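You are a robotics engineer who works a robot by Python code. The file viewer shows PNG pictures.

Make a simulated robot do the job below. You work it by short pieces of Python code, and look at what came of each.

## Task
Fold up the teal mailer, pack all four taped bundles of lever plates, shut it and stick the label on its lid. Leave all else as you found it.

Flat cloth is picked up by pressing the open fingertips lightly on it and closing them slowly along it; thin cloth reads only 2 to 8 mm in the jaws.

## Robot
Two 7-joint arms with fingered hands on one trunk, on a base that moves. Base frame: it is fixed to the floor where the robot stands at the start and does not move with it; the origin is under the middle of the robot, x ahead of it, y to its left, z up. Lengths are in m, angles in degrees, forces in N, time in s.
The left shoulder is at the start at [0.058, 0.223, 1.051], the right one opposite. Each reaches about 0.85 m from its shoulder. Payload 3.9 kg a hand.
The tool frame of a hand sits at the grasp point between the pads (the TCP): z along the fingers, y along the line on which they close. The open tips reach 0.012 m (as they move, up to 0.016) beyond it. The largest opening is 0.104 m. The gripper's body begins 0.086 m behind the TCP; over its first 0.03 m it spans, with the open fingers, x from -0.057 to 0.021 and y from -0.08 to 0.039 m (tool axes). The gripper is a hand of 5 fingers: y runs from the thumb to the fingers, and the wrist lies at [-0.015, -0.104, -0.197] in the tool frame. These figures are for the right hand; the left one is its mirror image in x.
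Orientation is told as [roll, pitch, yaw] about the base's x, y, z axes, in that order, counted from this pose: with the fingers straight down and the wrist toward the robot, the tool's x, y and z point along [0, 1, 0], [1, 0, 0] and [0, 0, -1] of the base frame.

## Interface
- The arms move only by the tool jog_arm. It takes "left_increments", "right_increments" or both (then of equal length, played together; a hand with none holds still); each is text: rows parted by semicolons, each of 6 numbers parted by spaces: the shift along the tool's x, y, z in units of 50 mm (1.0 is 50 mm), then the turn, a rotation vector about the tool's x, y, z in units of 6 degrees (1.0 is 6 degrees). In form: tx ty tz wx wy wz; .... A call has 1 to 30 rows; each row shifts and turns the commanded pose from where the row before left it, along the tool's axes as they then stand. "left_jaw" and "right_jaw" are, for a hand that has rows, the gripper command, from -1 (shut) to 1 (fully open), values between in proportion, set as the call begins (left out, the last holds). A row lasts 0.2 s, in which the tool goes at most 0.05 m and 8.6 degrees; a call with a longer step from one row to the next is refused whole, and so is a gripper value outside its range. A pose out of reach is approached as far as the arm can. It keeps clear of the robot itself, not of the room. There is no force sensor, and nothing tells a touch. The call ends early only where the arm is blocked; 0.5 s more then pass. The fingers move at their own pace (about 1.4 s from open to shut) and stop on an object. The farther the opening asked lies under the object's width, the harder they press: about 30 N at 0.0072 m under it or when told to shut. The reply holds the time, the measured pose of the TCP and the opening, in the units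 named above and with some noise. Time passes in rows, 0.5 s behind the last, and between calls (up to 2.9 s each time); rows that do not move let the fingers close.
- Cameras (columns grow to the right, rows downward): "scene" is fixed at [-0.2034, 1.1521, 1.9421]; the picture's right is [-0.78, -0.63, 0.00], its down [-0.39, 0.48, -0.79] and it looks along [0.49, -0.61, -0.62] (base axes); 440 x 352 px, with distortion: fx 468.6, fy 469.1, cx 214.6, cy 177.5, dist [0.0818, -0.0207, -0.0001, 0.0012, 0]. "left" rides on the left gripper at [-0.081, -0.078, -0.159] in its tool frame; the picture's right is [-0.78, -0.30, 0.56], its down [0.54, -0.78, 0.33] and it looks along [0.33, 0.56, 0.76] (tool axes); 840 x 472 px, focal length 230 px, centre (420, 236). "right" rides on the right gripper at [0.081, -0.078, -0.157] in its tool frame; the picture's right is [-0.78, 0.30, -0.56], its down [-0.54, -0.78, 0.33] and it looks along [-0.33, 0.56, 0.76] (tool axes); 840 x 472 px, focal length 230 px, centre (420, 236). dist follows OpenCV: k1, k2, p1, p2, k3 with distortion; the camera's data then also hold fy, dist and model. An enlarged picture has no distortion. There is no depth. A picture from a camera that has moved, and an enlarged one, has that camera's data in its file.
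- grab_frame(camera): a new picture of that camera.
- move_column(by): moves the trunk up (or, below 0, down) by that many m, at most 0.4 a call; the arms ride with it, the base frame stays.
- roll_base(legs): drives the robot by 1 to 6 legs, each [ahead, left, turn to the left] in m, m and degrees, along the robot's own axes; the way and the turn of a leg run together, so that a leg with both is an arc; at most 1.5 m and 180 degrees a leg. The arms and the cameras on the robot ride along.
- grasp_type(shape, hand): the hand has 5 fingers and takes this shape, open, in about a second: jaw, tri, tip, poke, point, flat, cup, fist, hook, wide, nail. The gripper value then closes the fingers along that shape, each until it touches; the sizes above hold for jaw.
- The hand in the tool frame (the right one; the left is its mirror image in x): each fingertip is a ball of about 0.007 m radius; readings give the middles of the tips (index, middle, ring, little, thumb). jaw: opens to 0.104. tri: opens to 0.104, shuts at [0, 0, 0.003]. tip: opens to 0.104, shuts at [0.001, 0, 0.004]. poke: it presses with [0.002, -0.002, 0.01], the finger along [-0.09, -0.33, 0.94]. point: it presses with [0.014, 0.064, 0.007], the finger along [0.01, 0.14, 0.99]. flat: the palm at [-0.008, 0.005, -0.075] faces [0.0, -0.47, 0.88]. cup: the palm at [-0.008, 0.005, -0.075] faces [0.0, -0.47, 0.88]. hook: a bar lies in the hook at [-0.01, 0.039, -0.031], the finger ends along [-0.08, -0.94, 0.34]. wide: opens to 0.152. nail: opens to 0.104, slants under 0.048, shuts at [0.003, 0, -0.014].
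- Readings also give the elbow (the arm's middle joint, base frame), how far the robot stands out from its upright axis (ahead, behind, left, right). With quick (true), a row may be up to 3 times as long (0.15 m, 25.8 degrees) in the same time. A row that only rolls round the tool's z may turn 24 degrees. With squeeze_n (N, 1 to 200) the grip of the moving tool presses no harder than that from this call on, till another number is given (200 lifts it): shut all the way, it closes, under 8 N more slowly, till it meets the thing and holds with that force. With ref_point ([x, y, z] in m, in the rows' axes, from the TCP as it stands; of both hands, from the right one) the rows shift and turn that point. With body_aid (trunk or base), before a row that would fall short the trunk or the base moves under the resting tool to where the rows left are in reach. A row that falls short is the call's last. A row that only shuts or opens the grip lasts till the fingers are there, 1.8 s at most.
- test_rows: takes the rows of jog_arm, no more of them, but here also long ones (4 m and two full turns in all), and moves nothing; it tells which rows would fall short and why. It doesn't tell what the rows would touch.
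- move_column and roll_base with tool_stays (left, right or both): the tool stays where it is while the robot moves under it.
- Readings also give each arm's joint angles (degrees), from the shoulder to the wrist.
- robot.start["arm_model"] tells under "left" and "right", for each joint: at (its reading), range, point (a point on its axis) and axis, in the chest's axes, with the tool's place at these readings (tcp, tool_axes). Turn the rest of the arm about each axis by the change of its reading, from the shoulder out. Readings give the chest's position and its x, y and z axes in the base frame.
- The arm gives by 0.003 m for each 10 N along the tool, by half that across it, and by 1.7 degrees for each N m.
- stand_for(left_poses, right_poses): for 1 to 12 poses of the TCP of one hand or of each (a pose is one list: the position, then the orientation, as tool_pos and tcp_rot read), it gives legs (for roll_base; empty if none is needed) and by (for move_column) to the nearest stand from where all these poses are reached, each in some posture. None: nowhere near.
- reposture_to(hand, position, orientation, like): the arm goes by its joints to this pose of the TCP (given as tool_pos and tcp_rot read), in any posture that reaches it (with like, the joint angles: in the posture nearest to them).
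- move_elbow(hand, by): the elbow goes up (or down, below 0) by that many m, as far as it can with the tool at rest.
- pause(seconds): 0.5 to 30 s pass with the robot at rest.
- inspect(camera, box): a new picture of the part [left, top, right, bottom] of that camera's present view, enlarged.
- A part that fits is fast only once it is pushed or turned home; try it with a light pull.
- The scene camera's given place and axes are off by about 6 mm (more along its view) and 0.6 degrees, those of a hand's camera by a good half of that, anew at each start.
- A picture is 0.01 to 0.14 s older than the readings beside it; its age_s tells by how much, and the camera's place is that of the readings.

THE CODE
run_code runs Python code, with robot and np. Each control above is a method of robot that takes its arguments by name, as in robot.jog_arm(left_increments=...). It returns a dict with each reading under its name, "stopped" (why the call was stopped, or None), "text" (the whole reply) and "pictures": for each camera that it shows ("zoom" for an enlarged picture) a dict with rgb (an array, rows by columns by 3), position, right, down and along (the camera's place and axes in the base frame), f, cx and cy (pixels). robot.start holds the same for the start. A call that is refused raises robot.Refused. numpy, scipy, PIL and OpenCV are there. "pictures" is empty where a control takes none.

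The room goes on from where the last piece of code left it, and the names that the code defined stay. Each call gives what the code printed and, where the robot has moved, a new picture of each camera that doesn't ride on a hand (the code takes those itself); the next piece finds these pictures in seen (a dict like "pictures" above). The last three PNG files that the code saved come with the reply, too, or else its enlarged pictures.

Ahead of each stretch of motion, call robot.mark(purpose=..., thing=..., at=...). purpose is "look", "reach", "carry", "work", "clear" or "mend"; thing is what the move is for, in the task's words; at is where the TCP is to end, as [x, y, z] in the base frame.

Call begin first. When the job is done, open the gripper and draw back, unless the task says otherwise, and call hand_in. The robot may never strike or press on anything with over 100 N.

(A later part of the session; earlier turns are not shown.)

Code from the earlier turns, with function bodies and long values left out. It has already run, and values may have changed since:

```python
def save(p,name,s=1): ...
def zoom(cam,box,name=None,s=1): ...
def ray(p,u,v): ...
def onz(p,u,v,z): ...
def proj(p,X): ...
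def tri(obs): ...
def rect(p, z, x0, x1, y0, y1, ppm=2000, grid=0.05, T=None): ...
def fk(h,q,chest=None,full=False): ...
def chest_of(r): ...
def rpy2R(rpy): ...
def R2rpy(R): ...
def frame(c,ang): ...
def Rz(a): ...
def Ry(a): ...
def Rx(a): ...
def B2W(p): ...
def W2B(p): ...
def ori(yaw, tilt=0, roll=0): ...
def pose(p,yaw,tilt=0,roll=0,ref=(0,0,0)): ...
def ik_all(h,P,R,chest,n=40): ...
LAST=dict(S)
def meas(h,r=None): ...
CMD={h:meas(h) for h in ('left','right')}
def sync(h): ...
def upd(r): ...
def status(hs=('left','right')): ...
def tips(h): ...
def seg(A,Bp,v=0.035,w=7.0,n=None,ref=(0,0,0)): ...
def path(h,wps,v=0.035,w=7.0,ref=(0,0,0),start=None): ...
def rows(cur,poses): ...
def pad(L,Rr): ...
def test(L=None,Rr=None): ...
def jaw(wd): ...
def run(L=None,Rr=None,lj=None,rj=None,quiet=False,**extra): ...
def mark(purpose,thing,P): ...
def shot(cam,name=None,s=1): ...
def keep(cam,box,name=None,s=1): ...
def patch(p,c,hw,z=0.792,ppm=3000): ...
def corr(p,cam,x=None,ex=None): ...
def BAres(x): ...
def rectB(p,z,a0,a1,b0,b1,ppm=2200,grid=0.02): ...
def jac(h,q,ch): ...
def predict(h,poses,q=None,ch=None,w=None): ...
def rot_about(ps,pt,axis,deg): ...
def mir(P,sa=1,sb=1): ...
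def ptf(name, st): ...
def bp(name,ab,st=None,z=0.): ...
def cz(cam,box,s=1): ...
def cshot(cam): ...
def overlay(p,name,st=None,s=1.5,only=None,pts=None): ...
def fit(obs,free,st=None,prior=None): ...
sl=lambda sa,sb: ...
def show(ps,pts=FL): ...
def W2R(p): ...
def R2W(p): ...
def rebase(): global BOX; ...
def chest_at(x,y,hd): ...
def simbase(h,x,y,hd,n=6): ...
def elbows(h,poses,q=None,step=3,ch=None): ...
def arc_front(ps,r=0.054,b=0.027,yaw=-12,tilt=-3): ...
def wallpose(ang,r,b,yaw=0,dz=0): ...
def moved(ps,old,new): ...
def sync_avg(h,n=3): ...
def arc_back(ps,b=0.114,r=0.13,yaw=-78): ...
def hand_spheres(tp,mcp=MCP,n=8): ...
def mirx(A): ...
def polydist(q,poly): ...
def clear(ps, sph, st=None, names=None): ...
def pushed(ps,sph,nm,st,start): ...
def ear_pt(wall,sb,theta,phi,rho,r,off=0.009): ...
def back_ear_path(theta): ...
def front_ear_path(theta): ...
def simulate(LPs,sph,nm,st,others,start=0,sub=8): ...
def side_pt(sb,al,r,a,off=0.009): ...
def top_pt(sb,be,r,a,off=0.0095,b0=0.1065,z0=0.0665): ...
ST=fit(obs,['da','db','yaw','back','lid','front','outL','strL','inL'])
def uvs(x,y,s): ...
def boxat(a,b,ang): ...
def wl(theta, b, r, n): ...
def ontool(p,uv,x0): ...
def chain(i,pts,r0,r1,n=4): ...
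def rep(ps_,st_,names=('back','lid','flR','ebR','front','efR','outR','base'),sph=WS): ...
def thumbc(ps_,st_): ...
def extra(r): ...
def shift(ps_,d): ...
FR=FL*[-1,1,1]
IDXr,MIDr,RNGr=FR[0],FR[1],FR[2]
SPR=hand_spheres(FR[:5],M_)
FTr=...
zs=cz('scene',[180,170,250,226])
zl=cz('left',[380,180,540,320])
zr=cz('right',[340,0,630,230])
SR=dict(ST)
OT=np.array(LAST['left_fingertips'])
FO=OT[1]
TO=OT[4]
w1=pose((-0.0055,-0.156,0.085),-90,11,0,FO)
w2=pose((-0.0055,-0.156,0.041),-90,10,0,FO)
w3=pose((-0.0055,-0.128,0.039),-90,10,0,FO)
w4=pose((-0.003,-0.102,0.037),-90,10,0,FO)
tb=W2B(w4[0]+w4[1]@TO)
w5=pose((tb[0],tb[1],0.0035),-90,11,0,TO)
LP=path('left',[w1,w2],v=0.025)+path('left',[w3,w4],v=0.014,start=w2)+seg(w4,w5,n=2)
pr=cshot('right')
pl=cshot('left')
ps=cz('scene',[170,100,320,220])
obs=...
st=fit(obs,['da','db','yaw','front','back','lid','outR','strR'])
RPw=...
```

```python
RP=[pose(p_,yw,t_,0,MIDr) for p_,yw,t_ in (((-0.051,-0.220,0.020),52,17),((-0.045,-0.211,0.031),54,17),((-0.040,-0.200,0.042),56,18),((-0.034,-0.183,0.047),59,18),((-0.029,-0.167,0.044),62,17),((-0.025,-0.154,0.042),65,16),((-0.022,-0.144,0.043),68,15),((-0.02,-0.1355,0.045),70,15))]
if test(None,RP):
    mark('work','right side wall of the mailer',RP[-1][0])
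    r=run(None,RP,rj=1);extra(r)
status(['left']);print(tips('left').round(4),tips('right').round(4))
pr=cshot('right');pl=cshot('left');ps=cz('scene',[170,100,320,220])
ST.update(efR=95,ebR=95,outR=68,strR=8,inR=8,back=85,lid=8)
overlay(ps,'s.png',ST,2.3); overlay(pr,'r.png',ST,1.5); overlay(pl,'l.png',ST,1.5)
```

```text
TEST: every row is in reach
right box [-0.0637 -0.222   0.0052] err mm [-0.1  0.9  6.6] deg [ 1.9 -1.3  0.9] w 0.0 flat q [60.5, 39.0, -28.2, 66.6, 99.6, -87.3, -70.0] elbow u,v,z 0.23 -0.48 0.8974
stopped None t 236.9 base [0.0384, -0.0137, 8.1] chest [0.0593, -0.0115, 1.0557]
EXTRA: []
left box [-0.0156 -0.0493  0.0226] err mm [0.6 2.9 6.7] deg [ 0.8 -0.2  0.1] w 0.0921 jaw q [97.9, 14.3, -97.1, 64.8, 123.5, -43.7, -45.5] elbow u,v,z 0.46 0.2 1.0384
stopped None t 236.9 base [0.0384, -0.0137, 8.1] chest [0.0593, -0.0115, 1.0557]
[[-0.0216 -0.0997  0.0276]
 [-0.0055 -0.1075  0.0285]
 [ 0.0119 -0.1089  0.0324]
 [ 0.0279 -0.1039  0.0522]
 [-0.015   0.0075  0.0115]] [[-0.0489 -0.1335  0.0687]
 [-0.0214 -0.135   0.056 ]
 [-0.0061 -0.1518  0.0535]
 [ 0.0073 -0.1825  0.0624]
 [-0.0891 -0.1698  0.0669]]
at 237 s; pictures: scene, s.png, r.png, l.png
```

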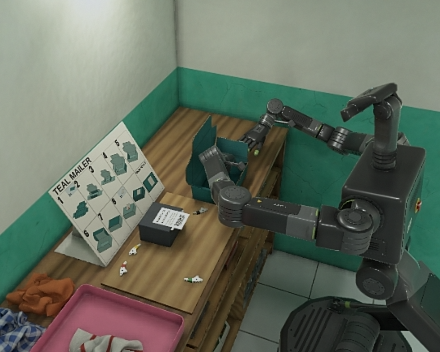

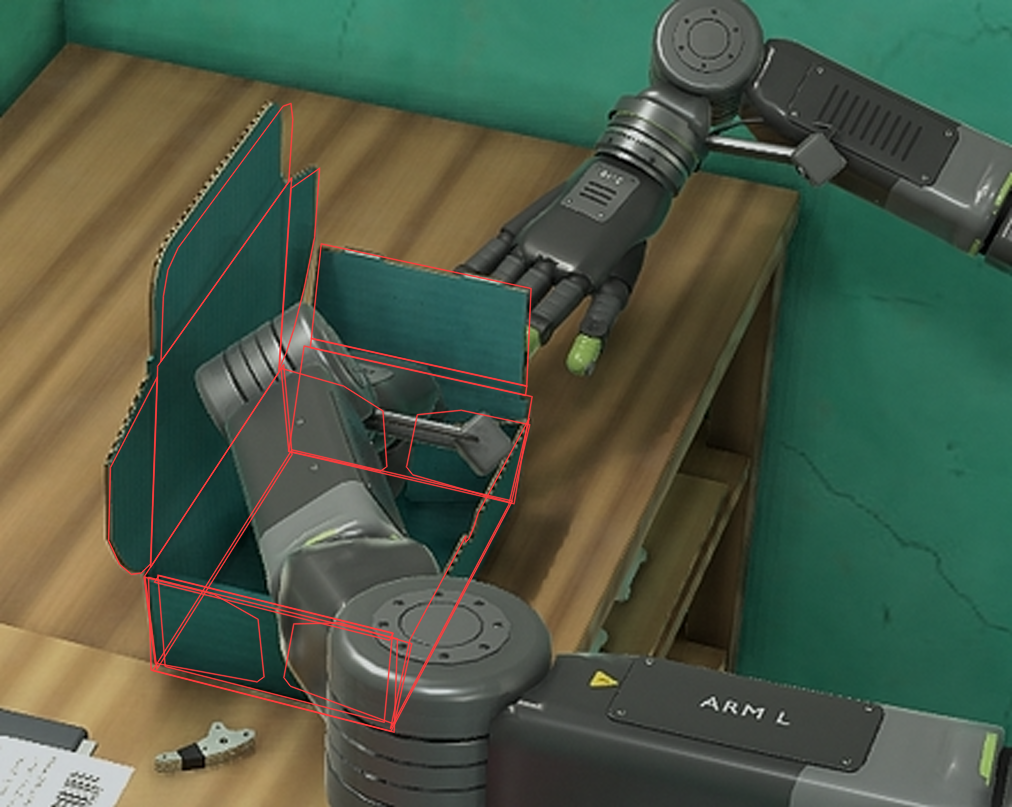

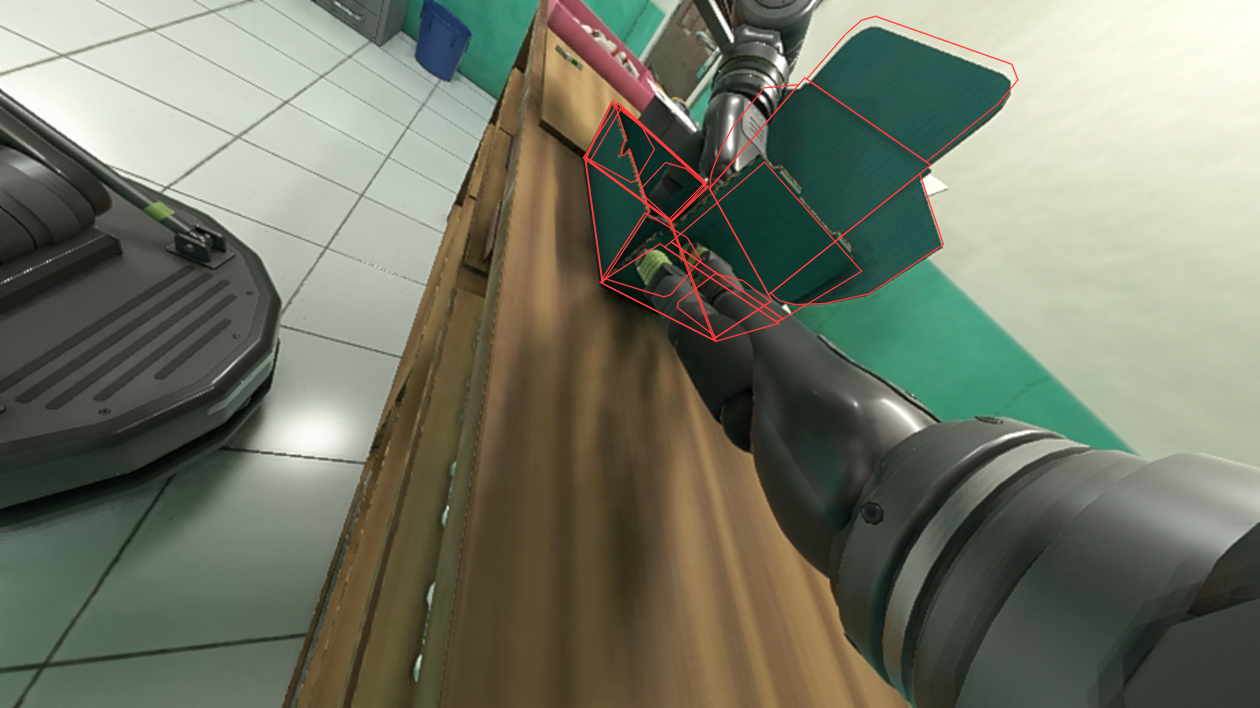

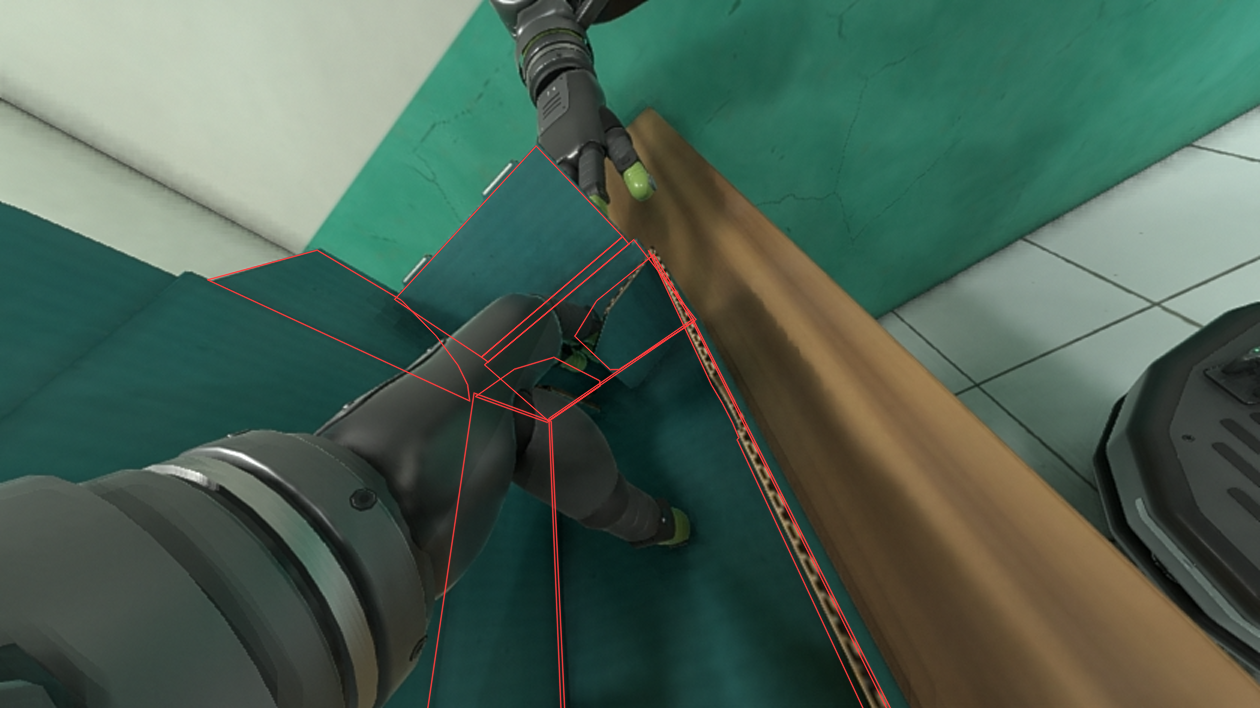

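```python
c=CMD['left'];tb=W2B(c[0]+c[1]@TO);print(tb)
LP=[c,c]+[pose(tb,-90,t_,0,TO) for t_ in (16,21,26,31)]
r_a=pose((-0.021,-0.142,0.052),70,15,0,MIDr)
RP=[r_a]*5+[pose((-0.02,-0.136,0.052),72,15,0,MIDr),pose((-0.019,-0.128,0.052),74,14,0,MIDr),pose((-0.018,-0.1205,0.052),76,14,0,MIDr),pose((-0.018,-0.119,0.052),76,14,0,MIDr)]
elbows('left',LP,step=6)
if test(LP,RP):
    mark('work','right side wall of the mailer',RP[-1][0])
    r=run(LP,RP,lj=1,rj=1);extra(r)
print(tips('left').round(4),tips('right').round(4))
pr=cshot('right');pl=cshot('left');ps=cz('scene',[170,100,320,220])
ST.update(efR=88,ebR=88,outR=88,strR=8,inR=8)
overlay(ps,'s.png',ST,2.3); overlay(pr,'r.png',ST,1.5); overlay(pl,'l.png',ST,1.5)
```

```text
[-0.0155  0.0054  0.0035]
l 0 [ 97.  13. -97.  63. 124. -43. -47.] elbow uvz 0.45 0.19 1.03 wrist 0.62 -0.06 0.99
l 5 [ 84.  22. -82.  70. 132. -37. -64.] elbow uvz 0.44 0.24 0.97 wrist 0.62 -0.0 0.95
TEST: every row is in reach
left box [-0.0172 -0.041   0.0408] err mm [-1.4  3.5  5.9] deg [ 0.9 -0.2  0.1] w 0.089 jaw q [85.1, 23.4, -81.8, 72.1, 129.6, -37.3, -60.3] elbow u,v,z 0.44 0.25 0.9759
right box [-0.0521 -0.2137  0.0124] err mm [ 0.3 -2.3  5.1] deg [ 1.4 -1.   0.5] w 0.0 flat q [66.2, 35.2, -30.9, 59.9, 98.1, -92.4, -74.2] elbow u,v,z 0.26 -0.47 0.9129
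stopped None t 241.5 base [0.0384, -0.0137, 8.1] chest [0.0593, -0.0129, 1.056]
EXTRA: []
[[-0.0228 -0.0867  0.0626]
 [-0.0057 -0.0939  0.0662]
 [ 0.0108 -0.0935  0.0702]
 [ 0.0259 -0.0802  0.0863]
 [-0.0195  0.0071  0.0125]] [[-0.0445 -0.1268  0.0606]
 [-0.0204 -0.1199  0.066 ]
 [-0.001  -0.137   0.0585]
 [ 0.015  -0.1658  0.068 ]
 [-0.0821 -0.1625  0.0728]]
at 242 s; pictures: scene, s.png, r.png, l.png
```

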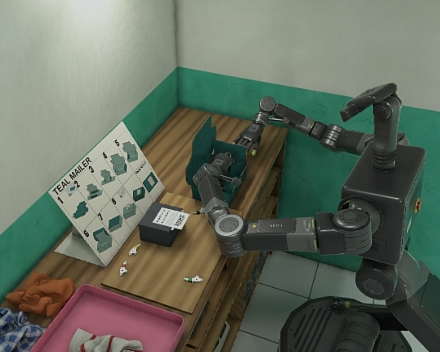

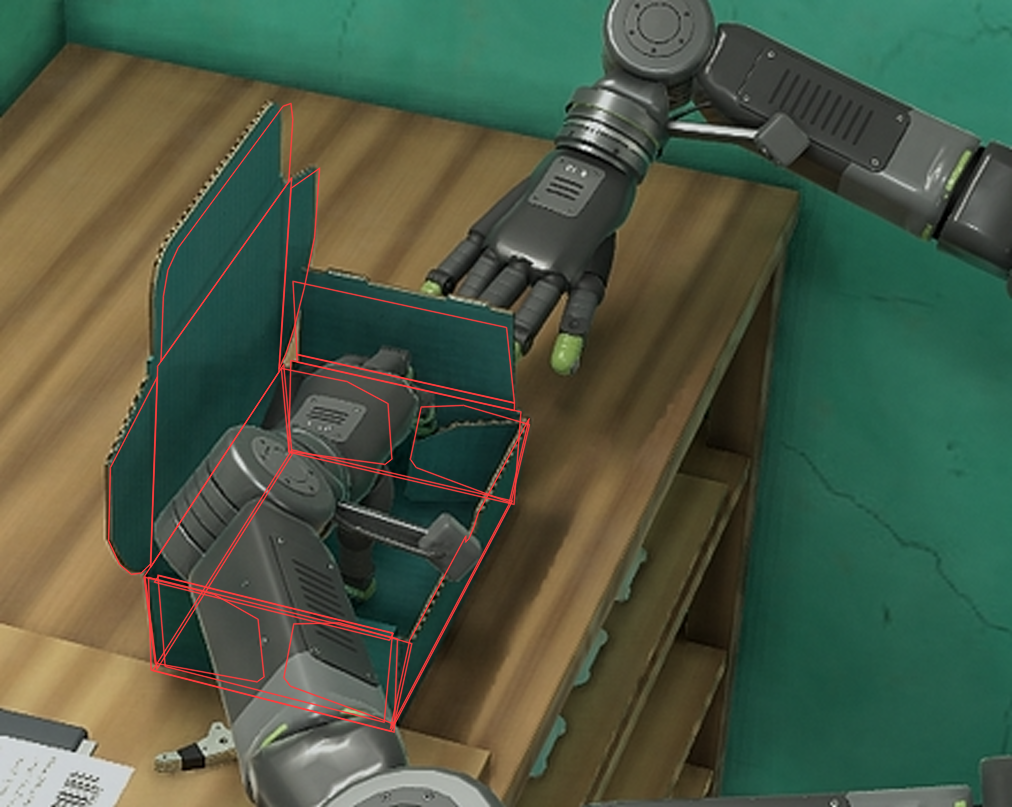

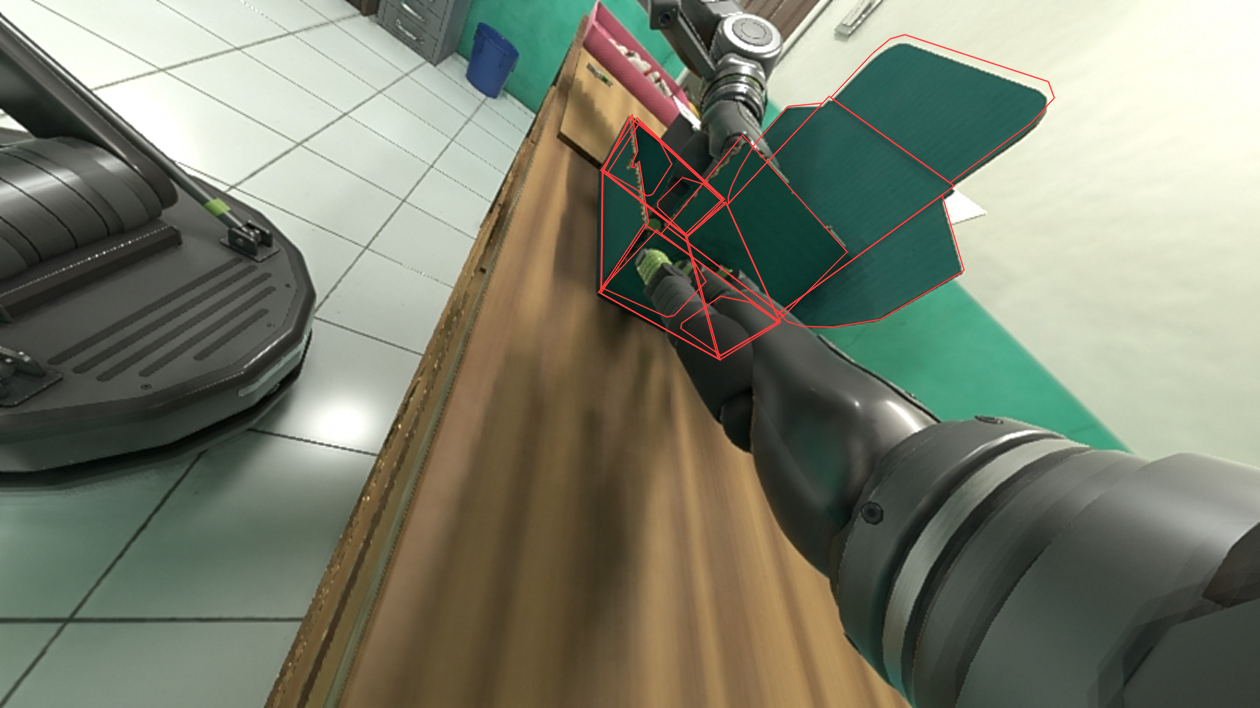

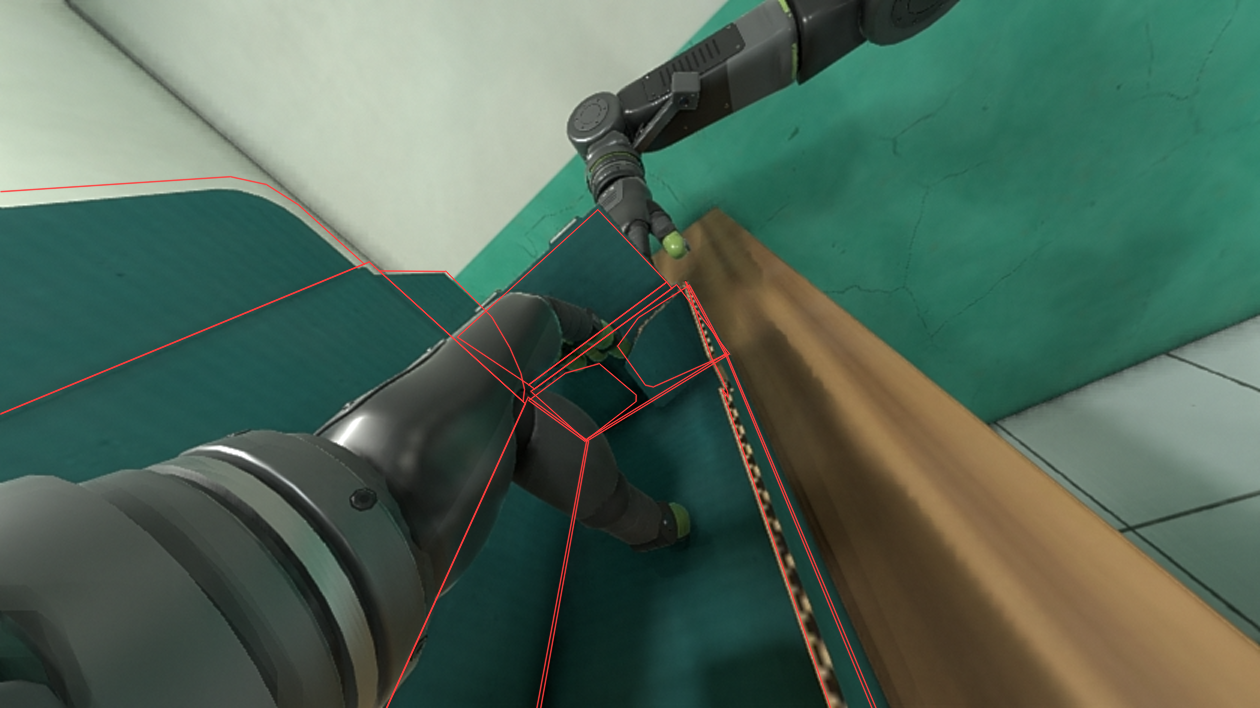

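```python
lt=pose((-0.018,0.1115,0.092),-90,0)
LP=path('left',[pose((-0.018,-0.03,0.075),-90,27),pose((-0.018,0.0,0.108),-90,19),pose((-0.018,0.085,0.112),-90,4),lt],v=0.03,w=6)
if test(LP):
    mark('reach','left wall of the mailer',LP[-1][0])
    r=run(LP,lj=-1,squeeze_n=40);extra(r)
print(tips('left').round(4),tips('right').round(4))
pr=cshot('right');pl=cshot('left');ps=cz('scene',[170,100,320,220])
overlay(ps,'s.png',ST,2.3); overlay(pl,'l.png',ST,1.5)
zl=cz('left',[380,200,560,340]);overlay(zl,'zl.png',ST,1.2)
```

```text
TEST: every row is in reach
left box [-0.0202  0.1152  0.0964] err mm [-2.2  3.7  4.4] deg [ 0.  -0.1  0. ] w 0.054 jaw q [110.2, 35.2, -99.1, 81.7, 122.4, -58.6, -41.1] elbow u,v,z 0.43 0.31 1.1013
stopped None t 246.2 base [0.0384, -0.0137, 8.1] chest [0.0595, -0.012, 1.0569]
EXTRA: []
[[-0.026   0.0609  0.0927]
 [-0.0091  0.0892  0.0928]
 [ 0.0079  0.084   0.0953]
 [ 0.0213  0.1088  0.1082]
 [-0.0201  0.1427  0.0927]] [[-0.0443 -0.1246  0.065 ]
 [-0.0186 -0.1203  0.0644]
 [-0.0006 -0.1331  0.0662]
 [ 0.0151 -0.1636  0.0722]
 [-0.082  -0.1604  0.0765]]
at 248 s; pictures: scene, s.png, l.png, zl.png
```

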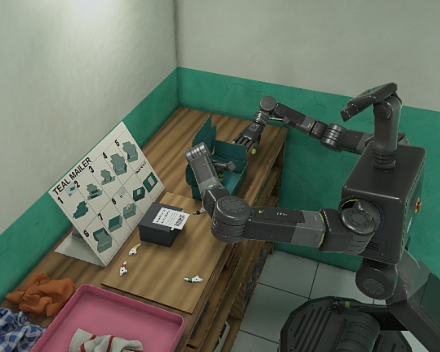

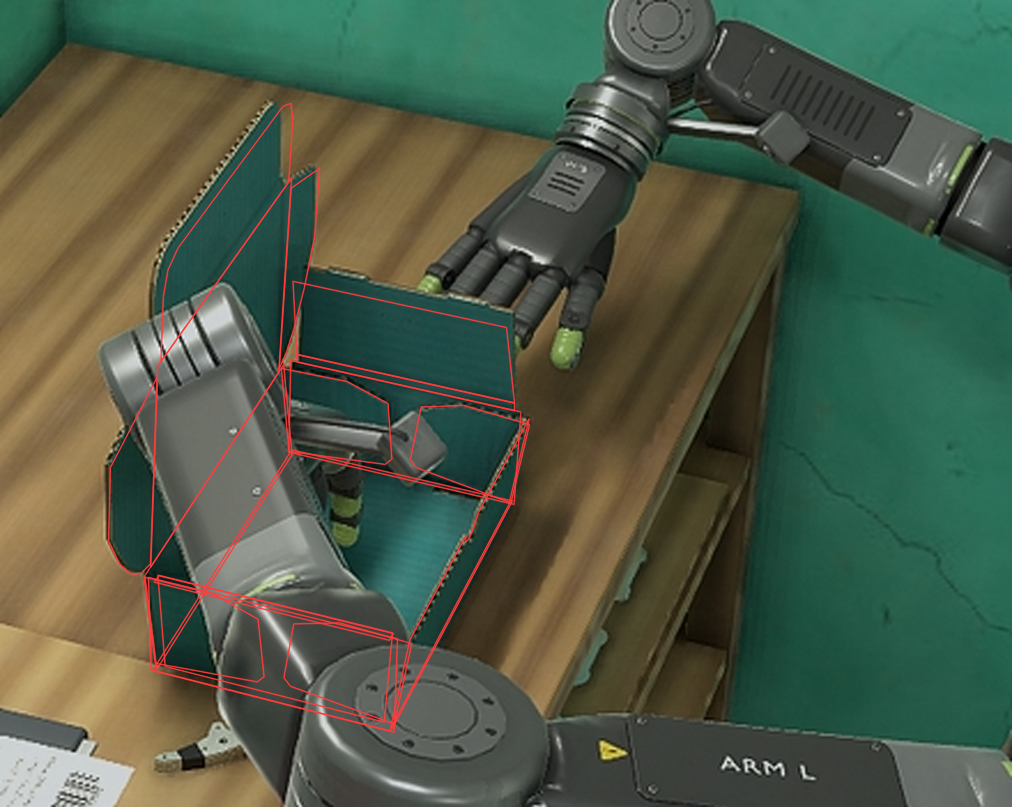

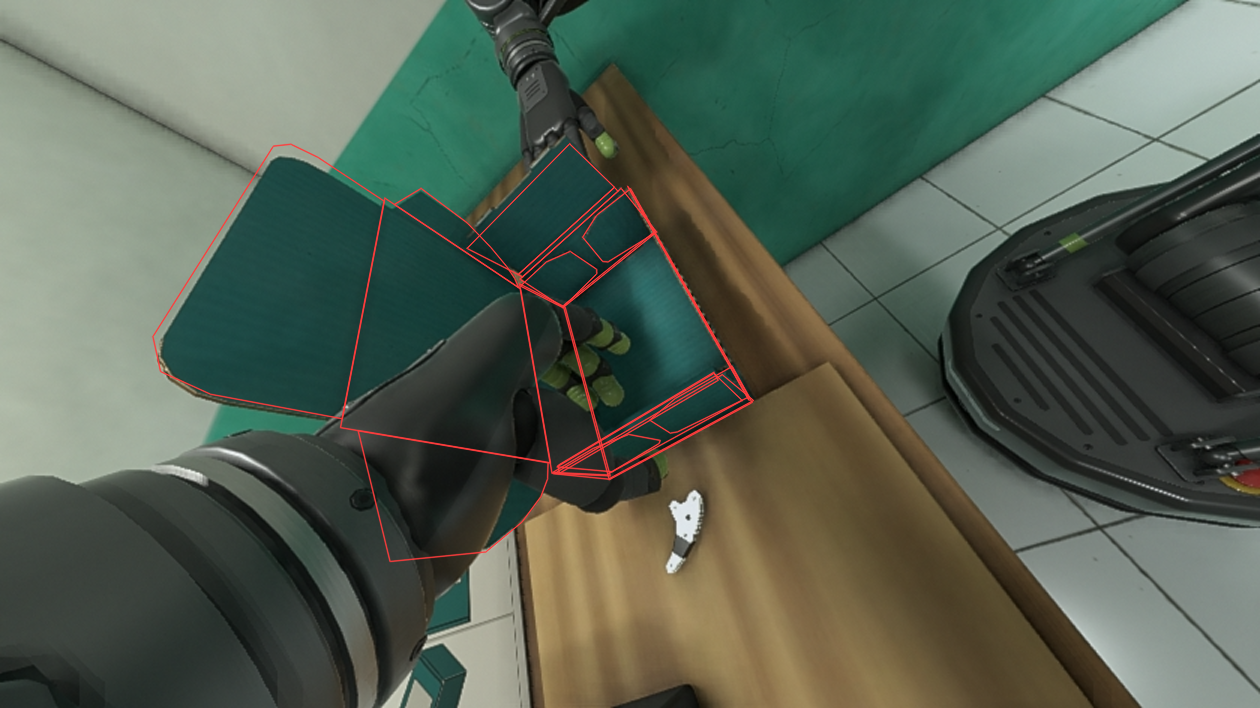

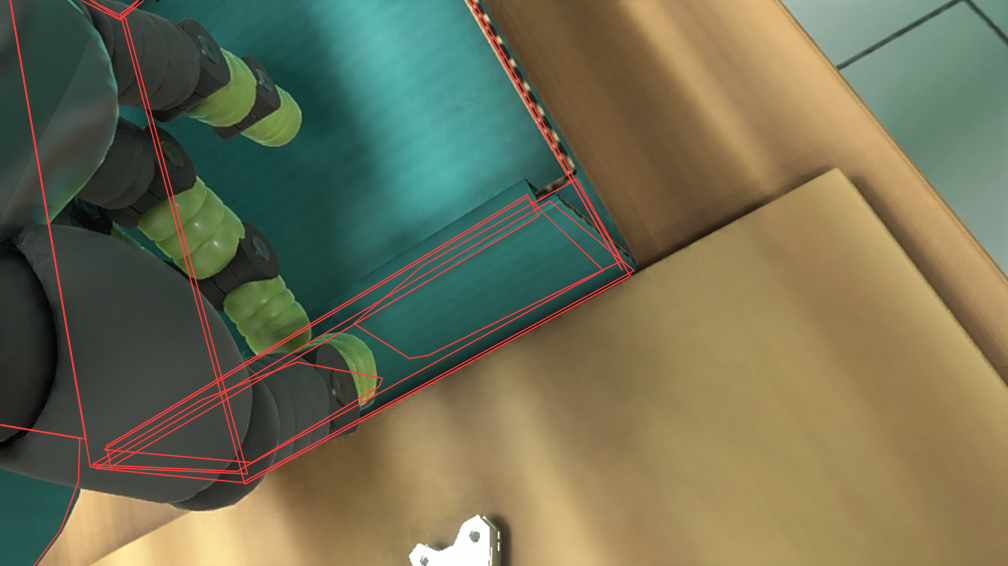

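```python
r=run([CMD['left']],lj=-0.97);extra(r)
print(LAST['left_fingertips'])
zl=cz('left',[380,200,560,340]);overlay(zl,'zl.png',ST,1.2)
```

```text
left box [-0.0203  0.1148  0.0965] err mm [-2.3  3.3  4.5] deg [ 0.  -0.1  0. ] w 0.0003 jaw q [110.2, 35.1, -99.1, 81.7, 122.4, -58.6, -41.1] elbow u,v,z 0.43 0.31 1.1013
stopped None t 250.9 base [0.0384, -0.0137, 8.1] chest [0.0595, -0.0121, 1.0569]
EXTRA: []
[[-0.0056, 0.0108, 0.0046], [0.0115, 0.003, 0.004], [0.0277, 0.0042, 0.0007], [0.0436, 0.0063, -0.0116], [0.0008, -0.0072, 0.003]]
at 251 s; pictures: scene, zl.png
```

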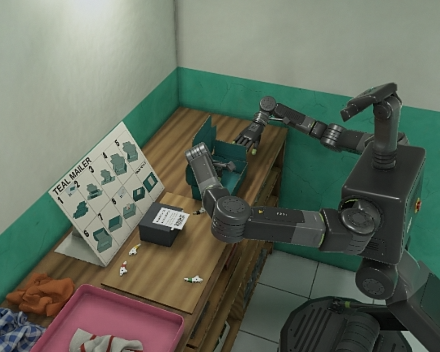

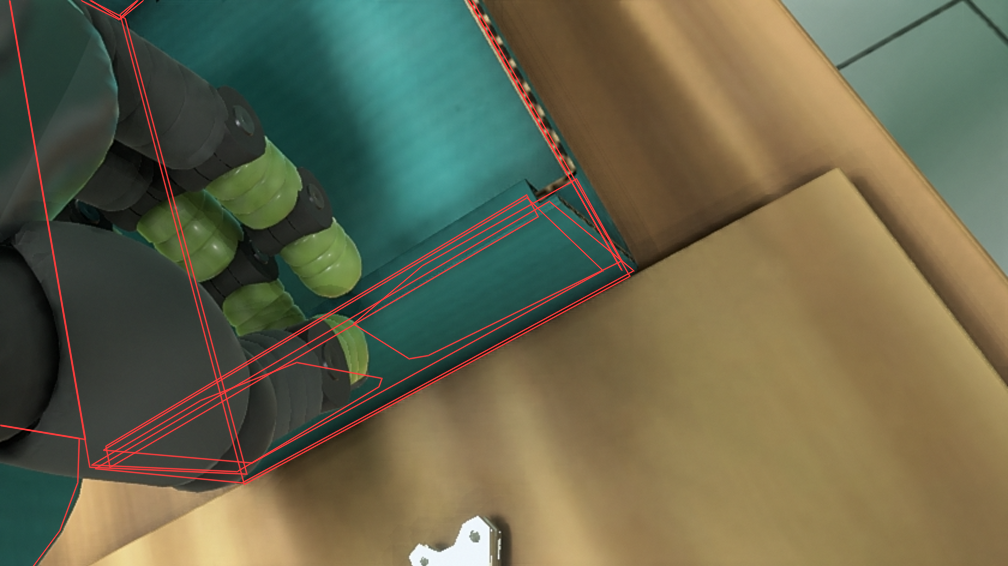

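```python
o1=W2B(onz(zl,*uvs(557,196,1.2),0.868));o2=W2B(onz(zl,*uvs(526,180,1.2),0.868));print(o1,o2)
bc=(o1[1]+o2[1])/2
lp=[pose((-0.018,bc+0.0025,z_),-90,0) for z_ in (0.083,0.076,0.071,0.068)]
W1r=pose((-0.017,-0.200,0.088),74,20,0,FTr)
print(W2B(W1r[0]),W2B(CMD['right'][0]));show(W1r,FR[:5])
RP=[CMD['right']]*4+path('right',[shift(CMD['right'],(0,-0.008,0.016)),W1r],v=0.025)
elbows('right',RP,step=8)
if test(lp,RP):
    mark('work','left wall of the mailer',lp[-1][0])
    r=run(lp,RP,rj=1);extra(r)
print(tips('left').round(4),tips('right').round(4))
pr=cshot('right');pl=cshot('left');ps=cz('scene',[170,100,320,220])
overlay(ps,'s.png',ST,2.3); overlay(pl,'l.png',ST,1.5)
```

```text
[-0.0732  0.1076  0.068 ] [-0.0689  0.1004  0.068 ]
[-0.0358 -0.2264  0.0809] [-0.0524 -0.2113  0.0073]
[[-0.024, -0.145, 0.136], [0.0, -0.14, 0.136], [0.017, -0.155, 0.138], [0.033, -0.186, 0.137], [-0.066, -0.18, 0.144]]
r 0 [ 67.  35. -33.  59.  98. -91. -74.] elbow uvz 0.26 -0.47 0.92 wrist 0.56 -0.51 0.97
r 7 [ 75.  34. -30.  52. 101. -96. -72.] elbow uvz 0.28 -0.47 0.95 wrist 0.56 -0.54 1.03
TEST: every row is in reach
left box [-0.0187  0.1074  0.0787] err mm [-0.7  0.9 10.7] deg [-0.4 -0.3  0.2] w 0.0003 jaw q [108.1, 34.6, -98.9, 81.7, 120.8, -56.4, -41.0] elbow u,v,z 0.43 0.31 1.0914
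right box [-0.0366 -0.2277  0.0805] err mm [-0.8 -1.3 -0.4] deg [ 0.1 -0.4 -0.1] w 0.0959 flat q [73.6, 34.8, -29.2, 54.0, 101.0, -95.7, -71.5] elbow u,v,z 0.27 -0.47 0.9483
stopped None t 253.0 base [0.0384, -0.0137, 8.1] chest [0.0594, -0.0122, 1.0569]
EXTRA: []
[[-0.0255  0.1045  0.0761]
 [-0.0103  0.1057  0.0753]
 [ 0.009   0.1033  0.0782]
 [ 0.0248  0.1013  0.0906]
 [-0.0176  0.1063  0.0779]] [[-0.0261 -0.1457  0.1362]
 [-0.0006 -0.1418  0.1337]
 [ 0.0172 -0.1559  0.1364]
 [ 0.0315 -0.1874  0.1406]
 [-0.0655 -0.1802  0.1444]]
at 253 s; pictures: scene, s.png, l.png
```

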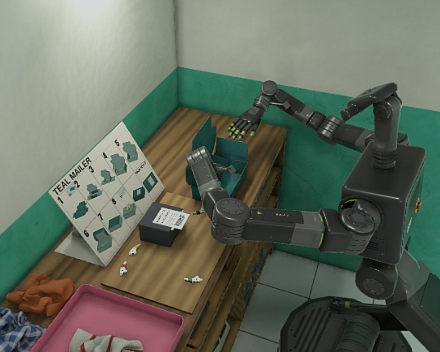

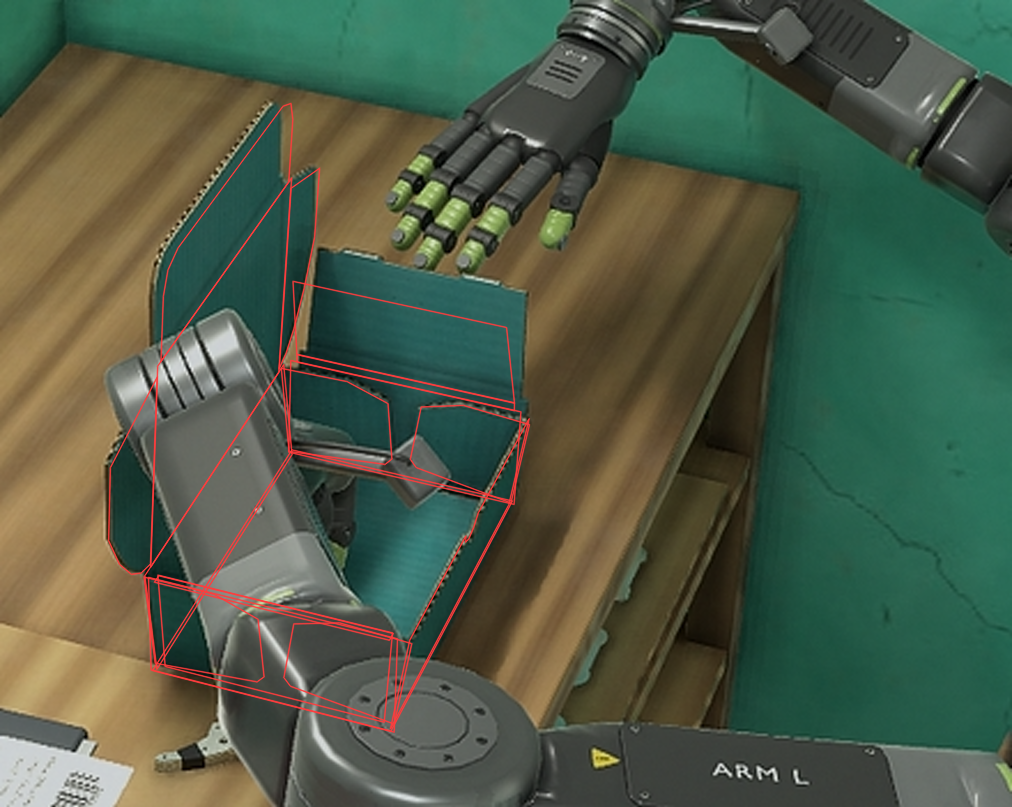

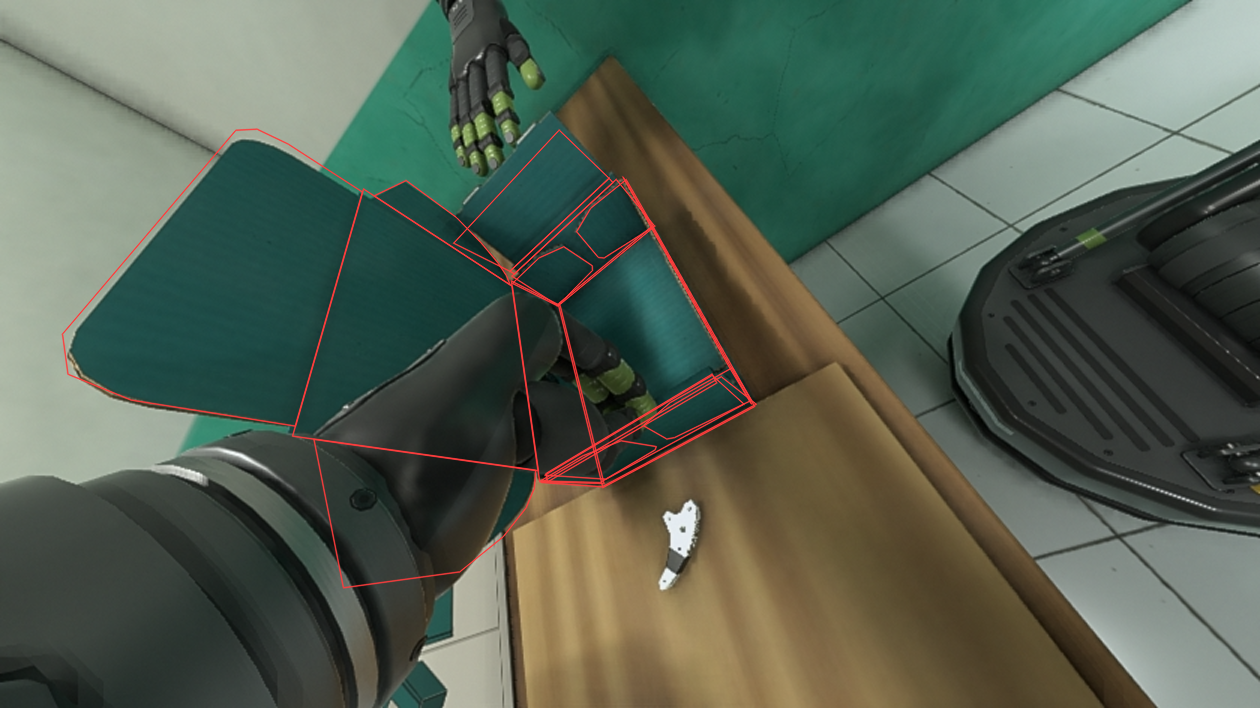

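```python
r=robot.grasp_type(shape='jaw',hand='right');upd(r);extra(r)
print(tips('right').round(4))
pr=cshot('right');pl=cshot('left');ps=cz('scene',[170,100,320,220])
st=dict(ST,outR=55,strR=8,inR=8,efR=80,ebR=80)
overlay(ps,'s.png',st,2.3); overlay(pl,'l.png',st,1.5); overlay(pr,'r.png',st,1.5)
```

```text
EXTRA: []
[[-0.0252 -0.1741  0.1002]
 [-0.0051 -0.1702  0.1061]
 [ 0.0087 -0.1754  0.1105]
 [ 0.0192 -0.1936  0.1256]
 [-0.0574 -0.2708  0.0617]]
at 254 s; pictures: scene, s.png, l.png, r.png
```

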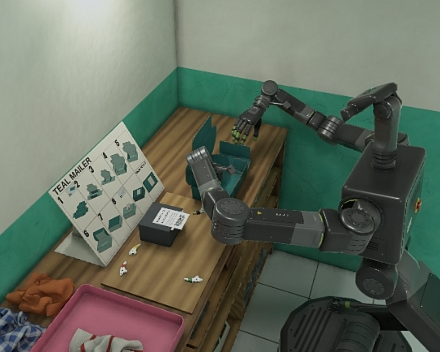

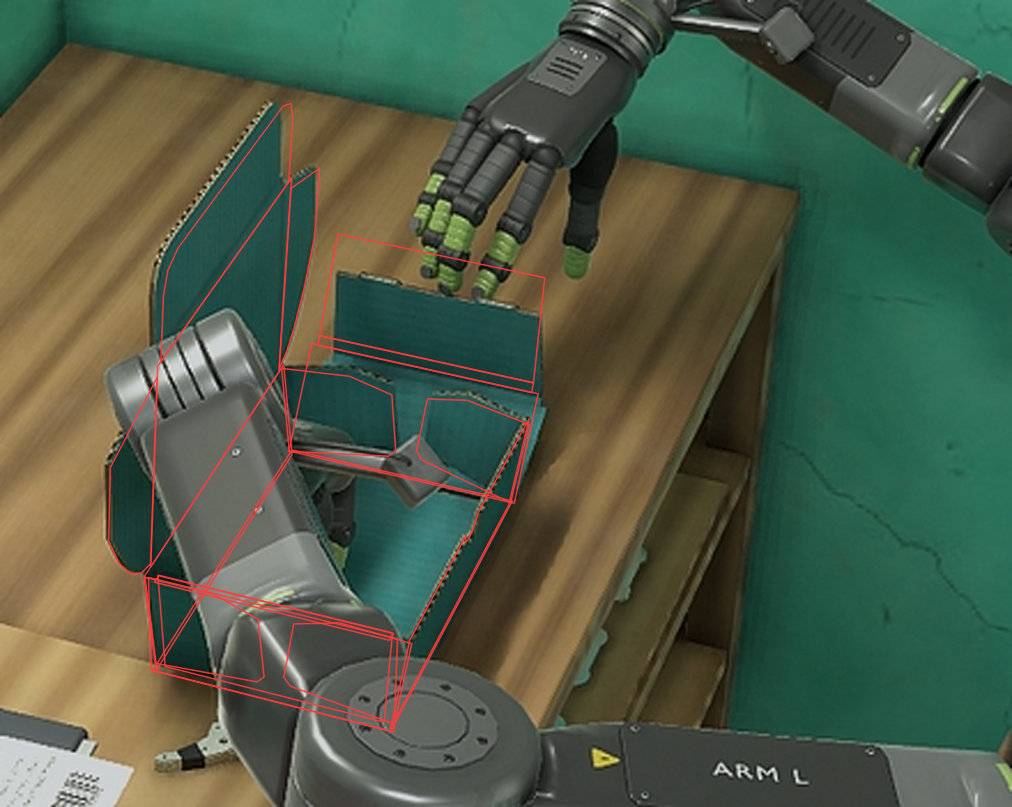

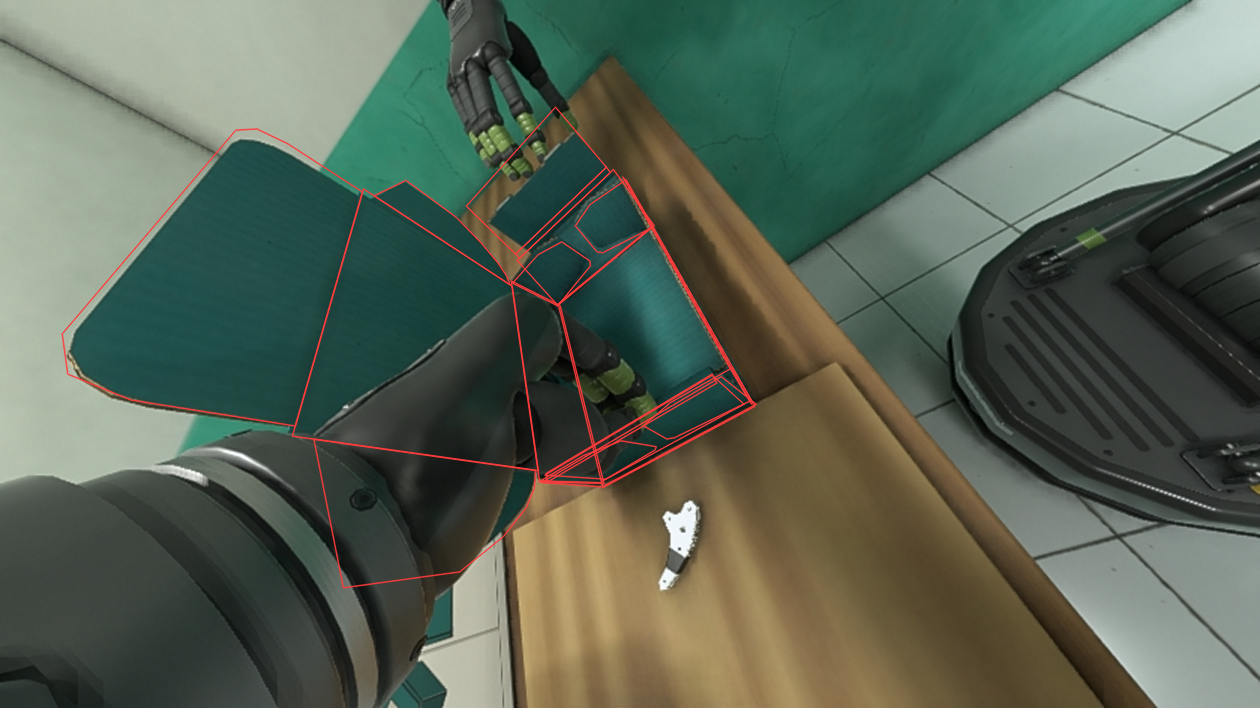

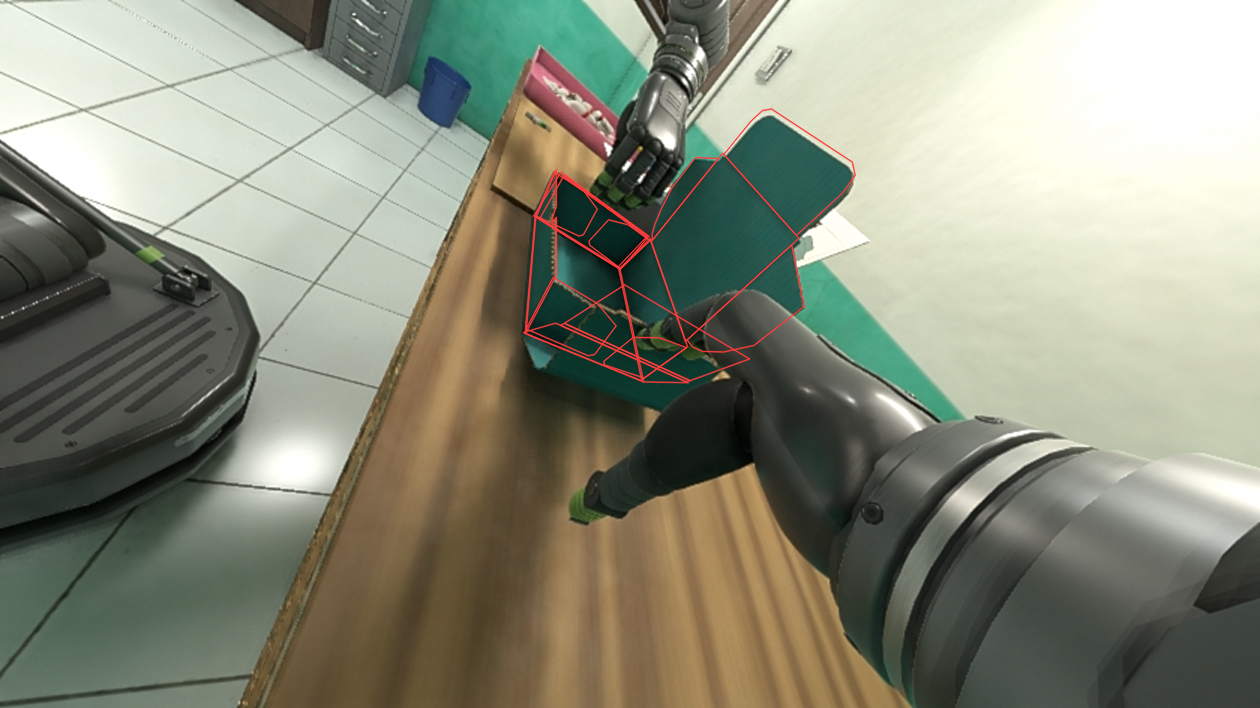

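```python
zl=cz('left',[310,70,450,210]);save(zl,'zl.png',1.2)
zs=cz('scene',[210,132,260,180]);save(zs,'zs.png',2.3)
zr=cz('right',[335,170,510,290]);save(zr,'zr.png',1.2)
```

```text
at 255 s; pictures: zl.png, zs.png, zr.png
```

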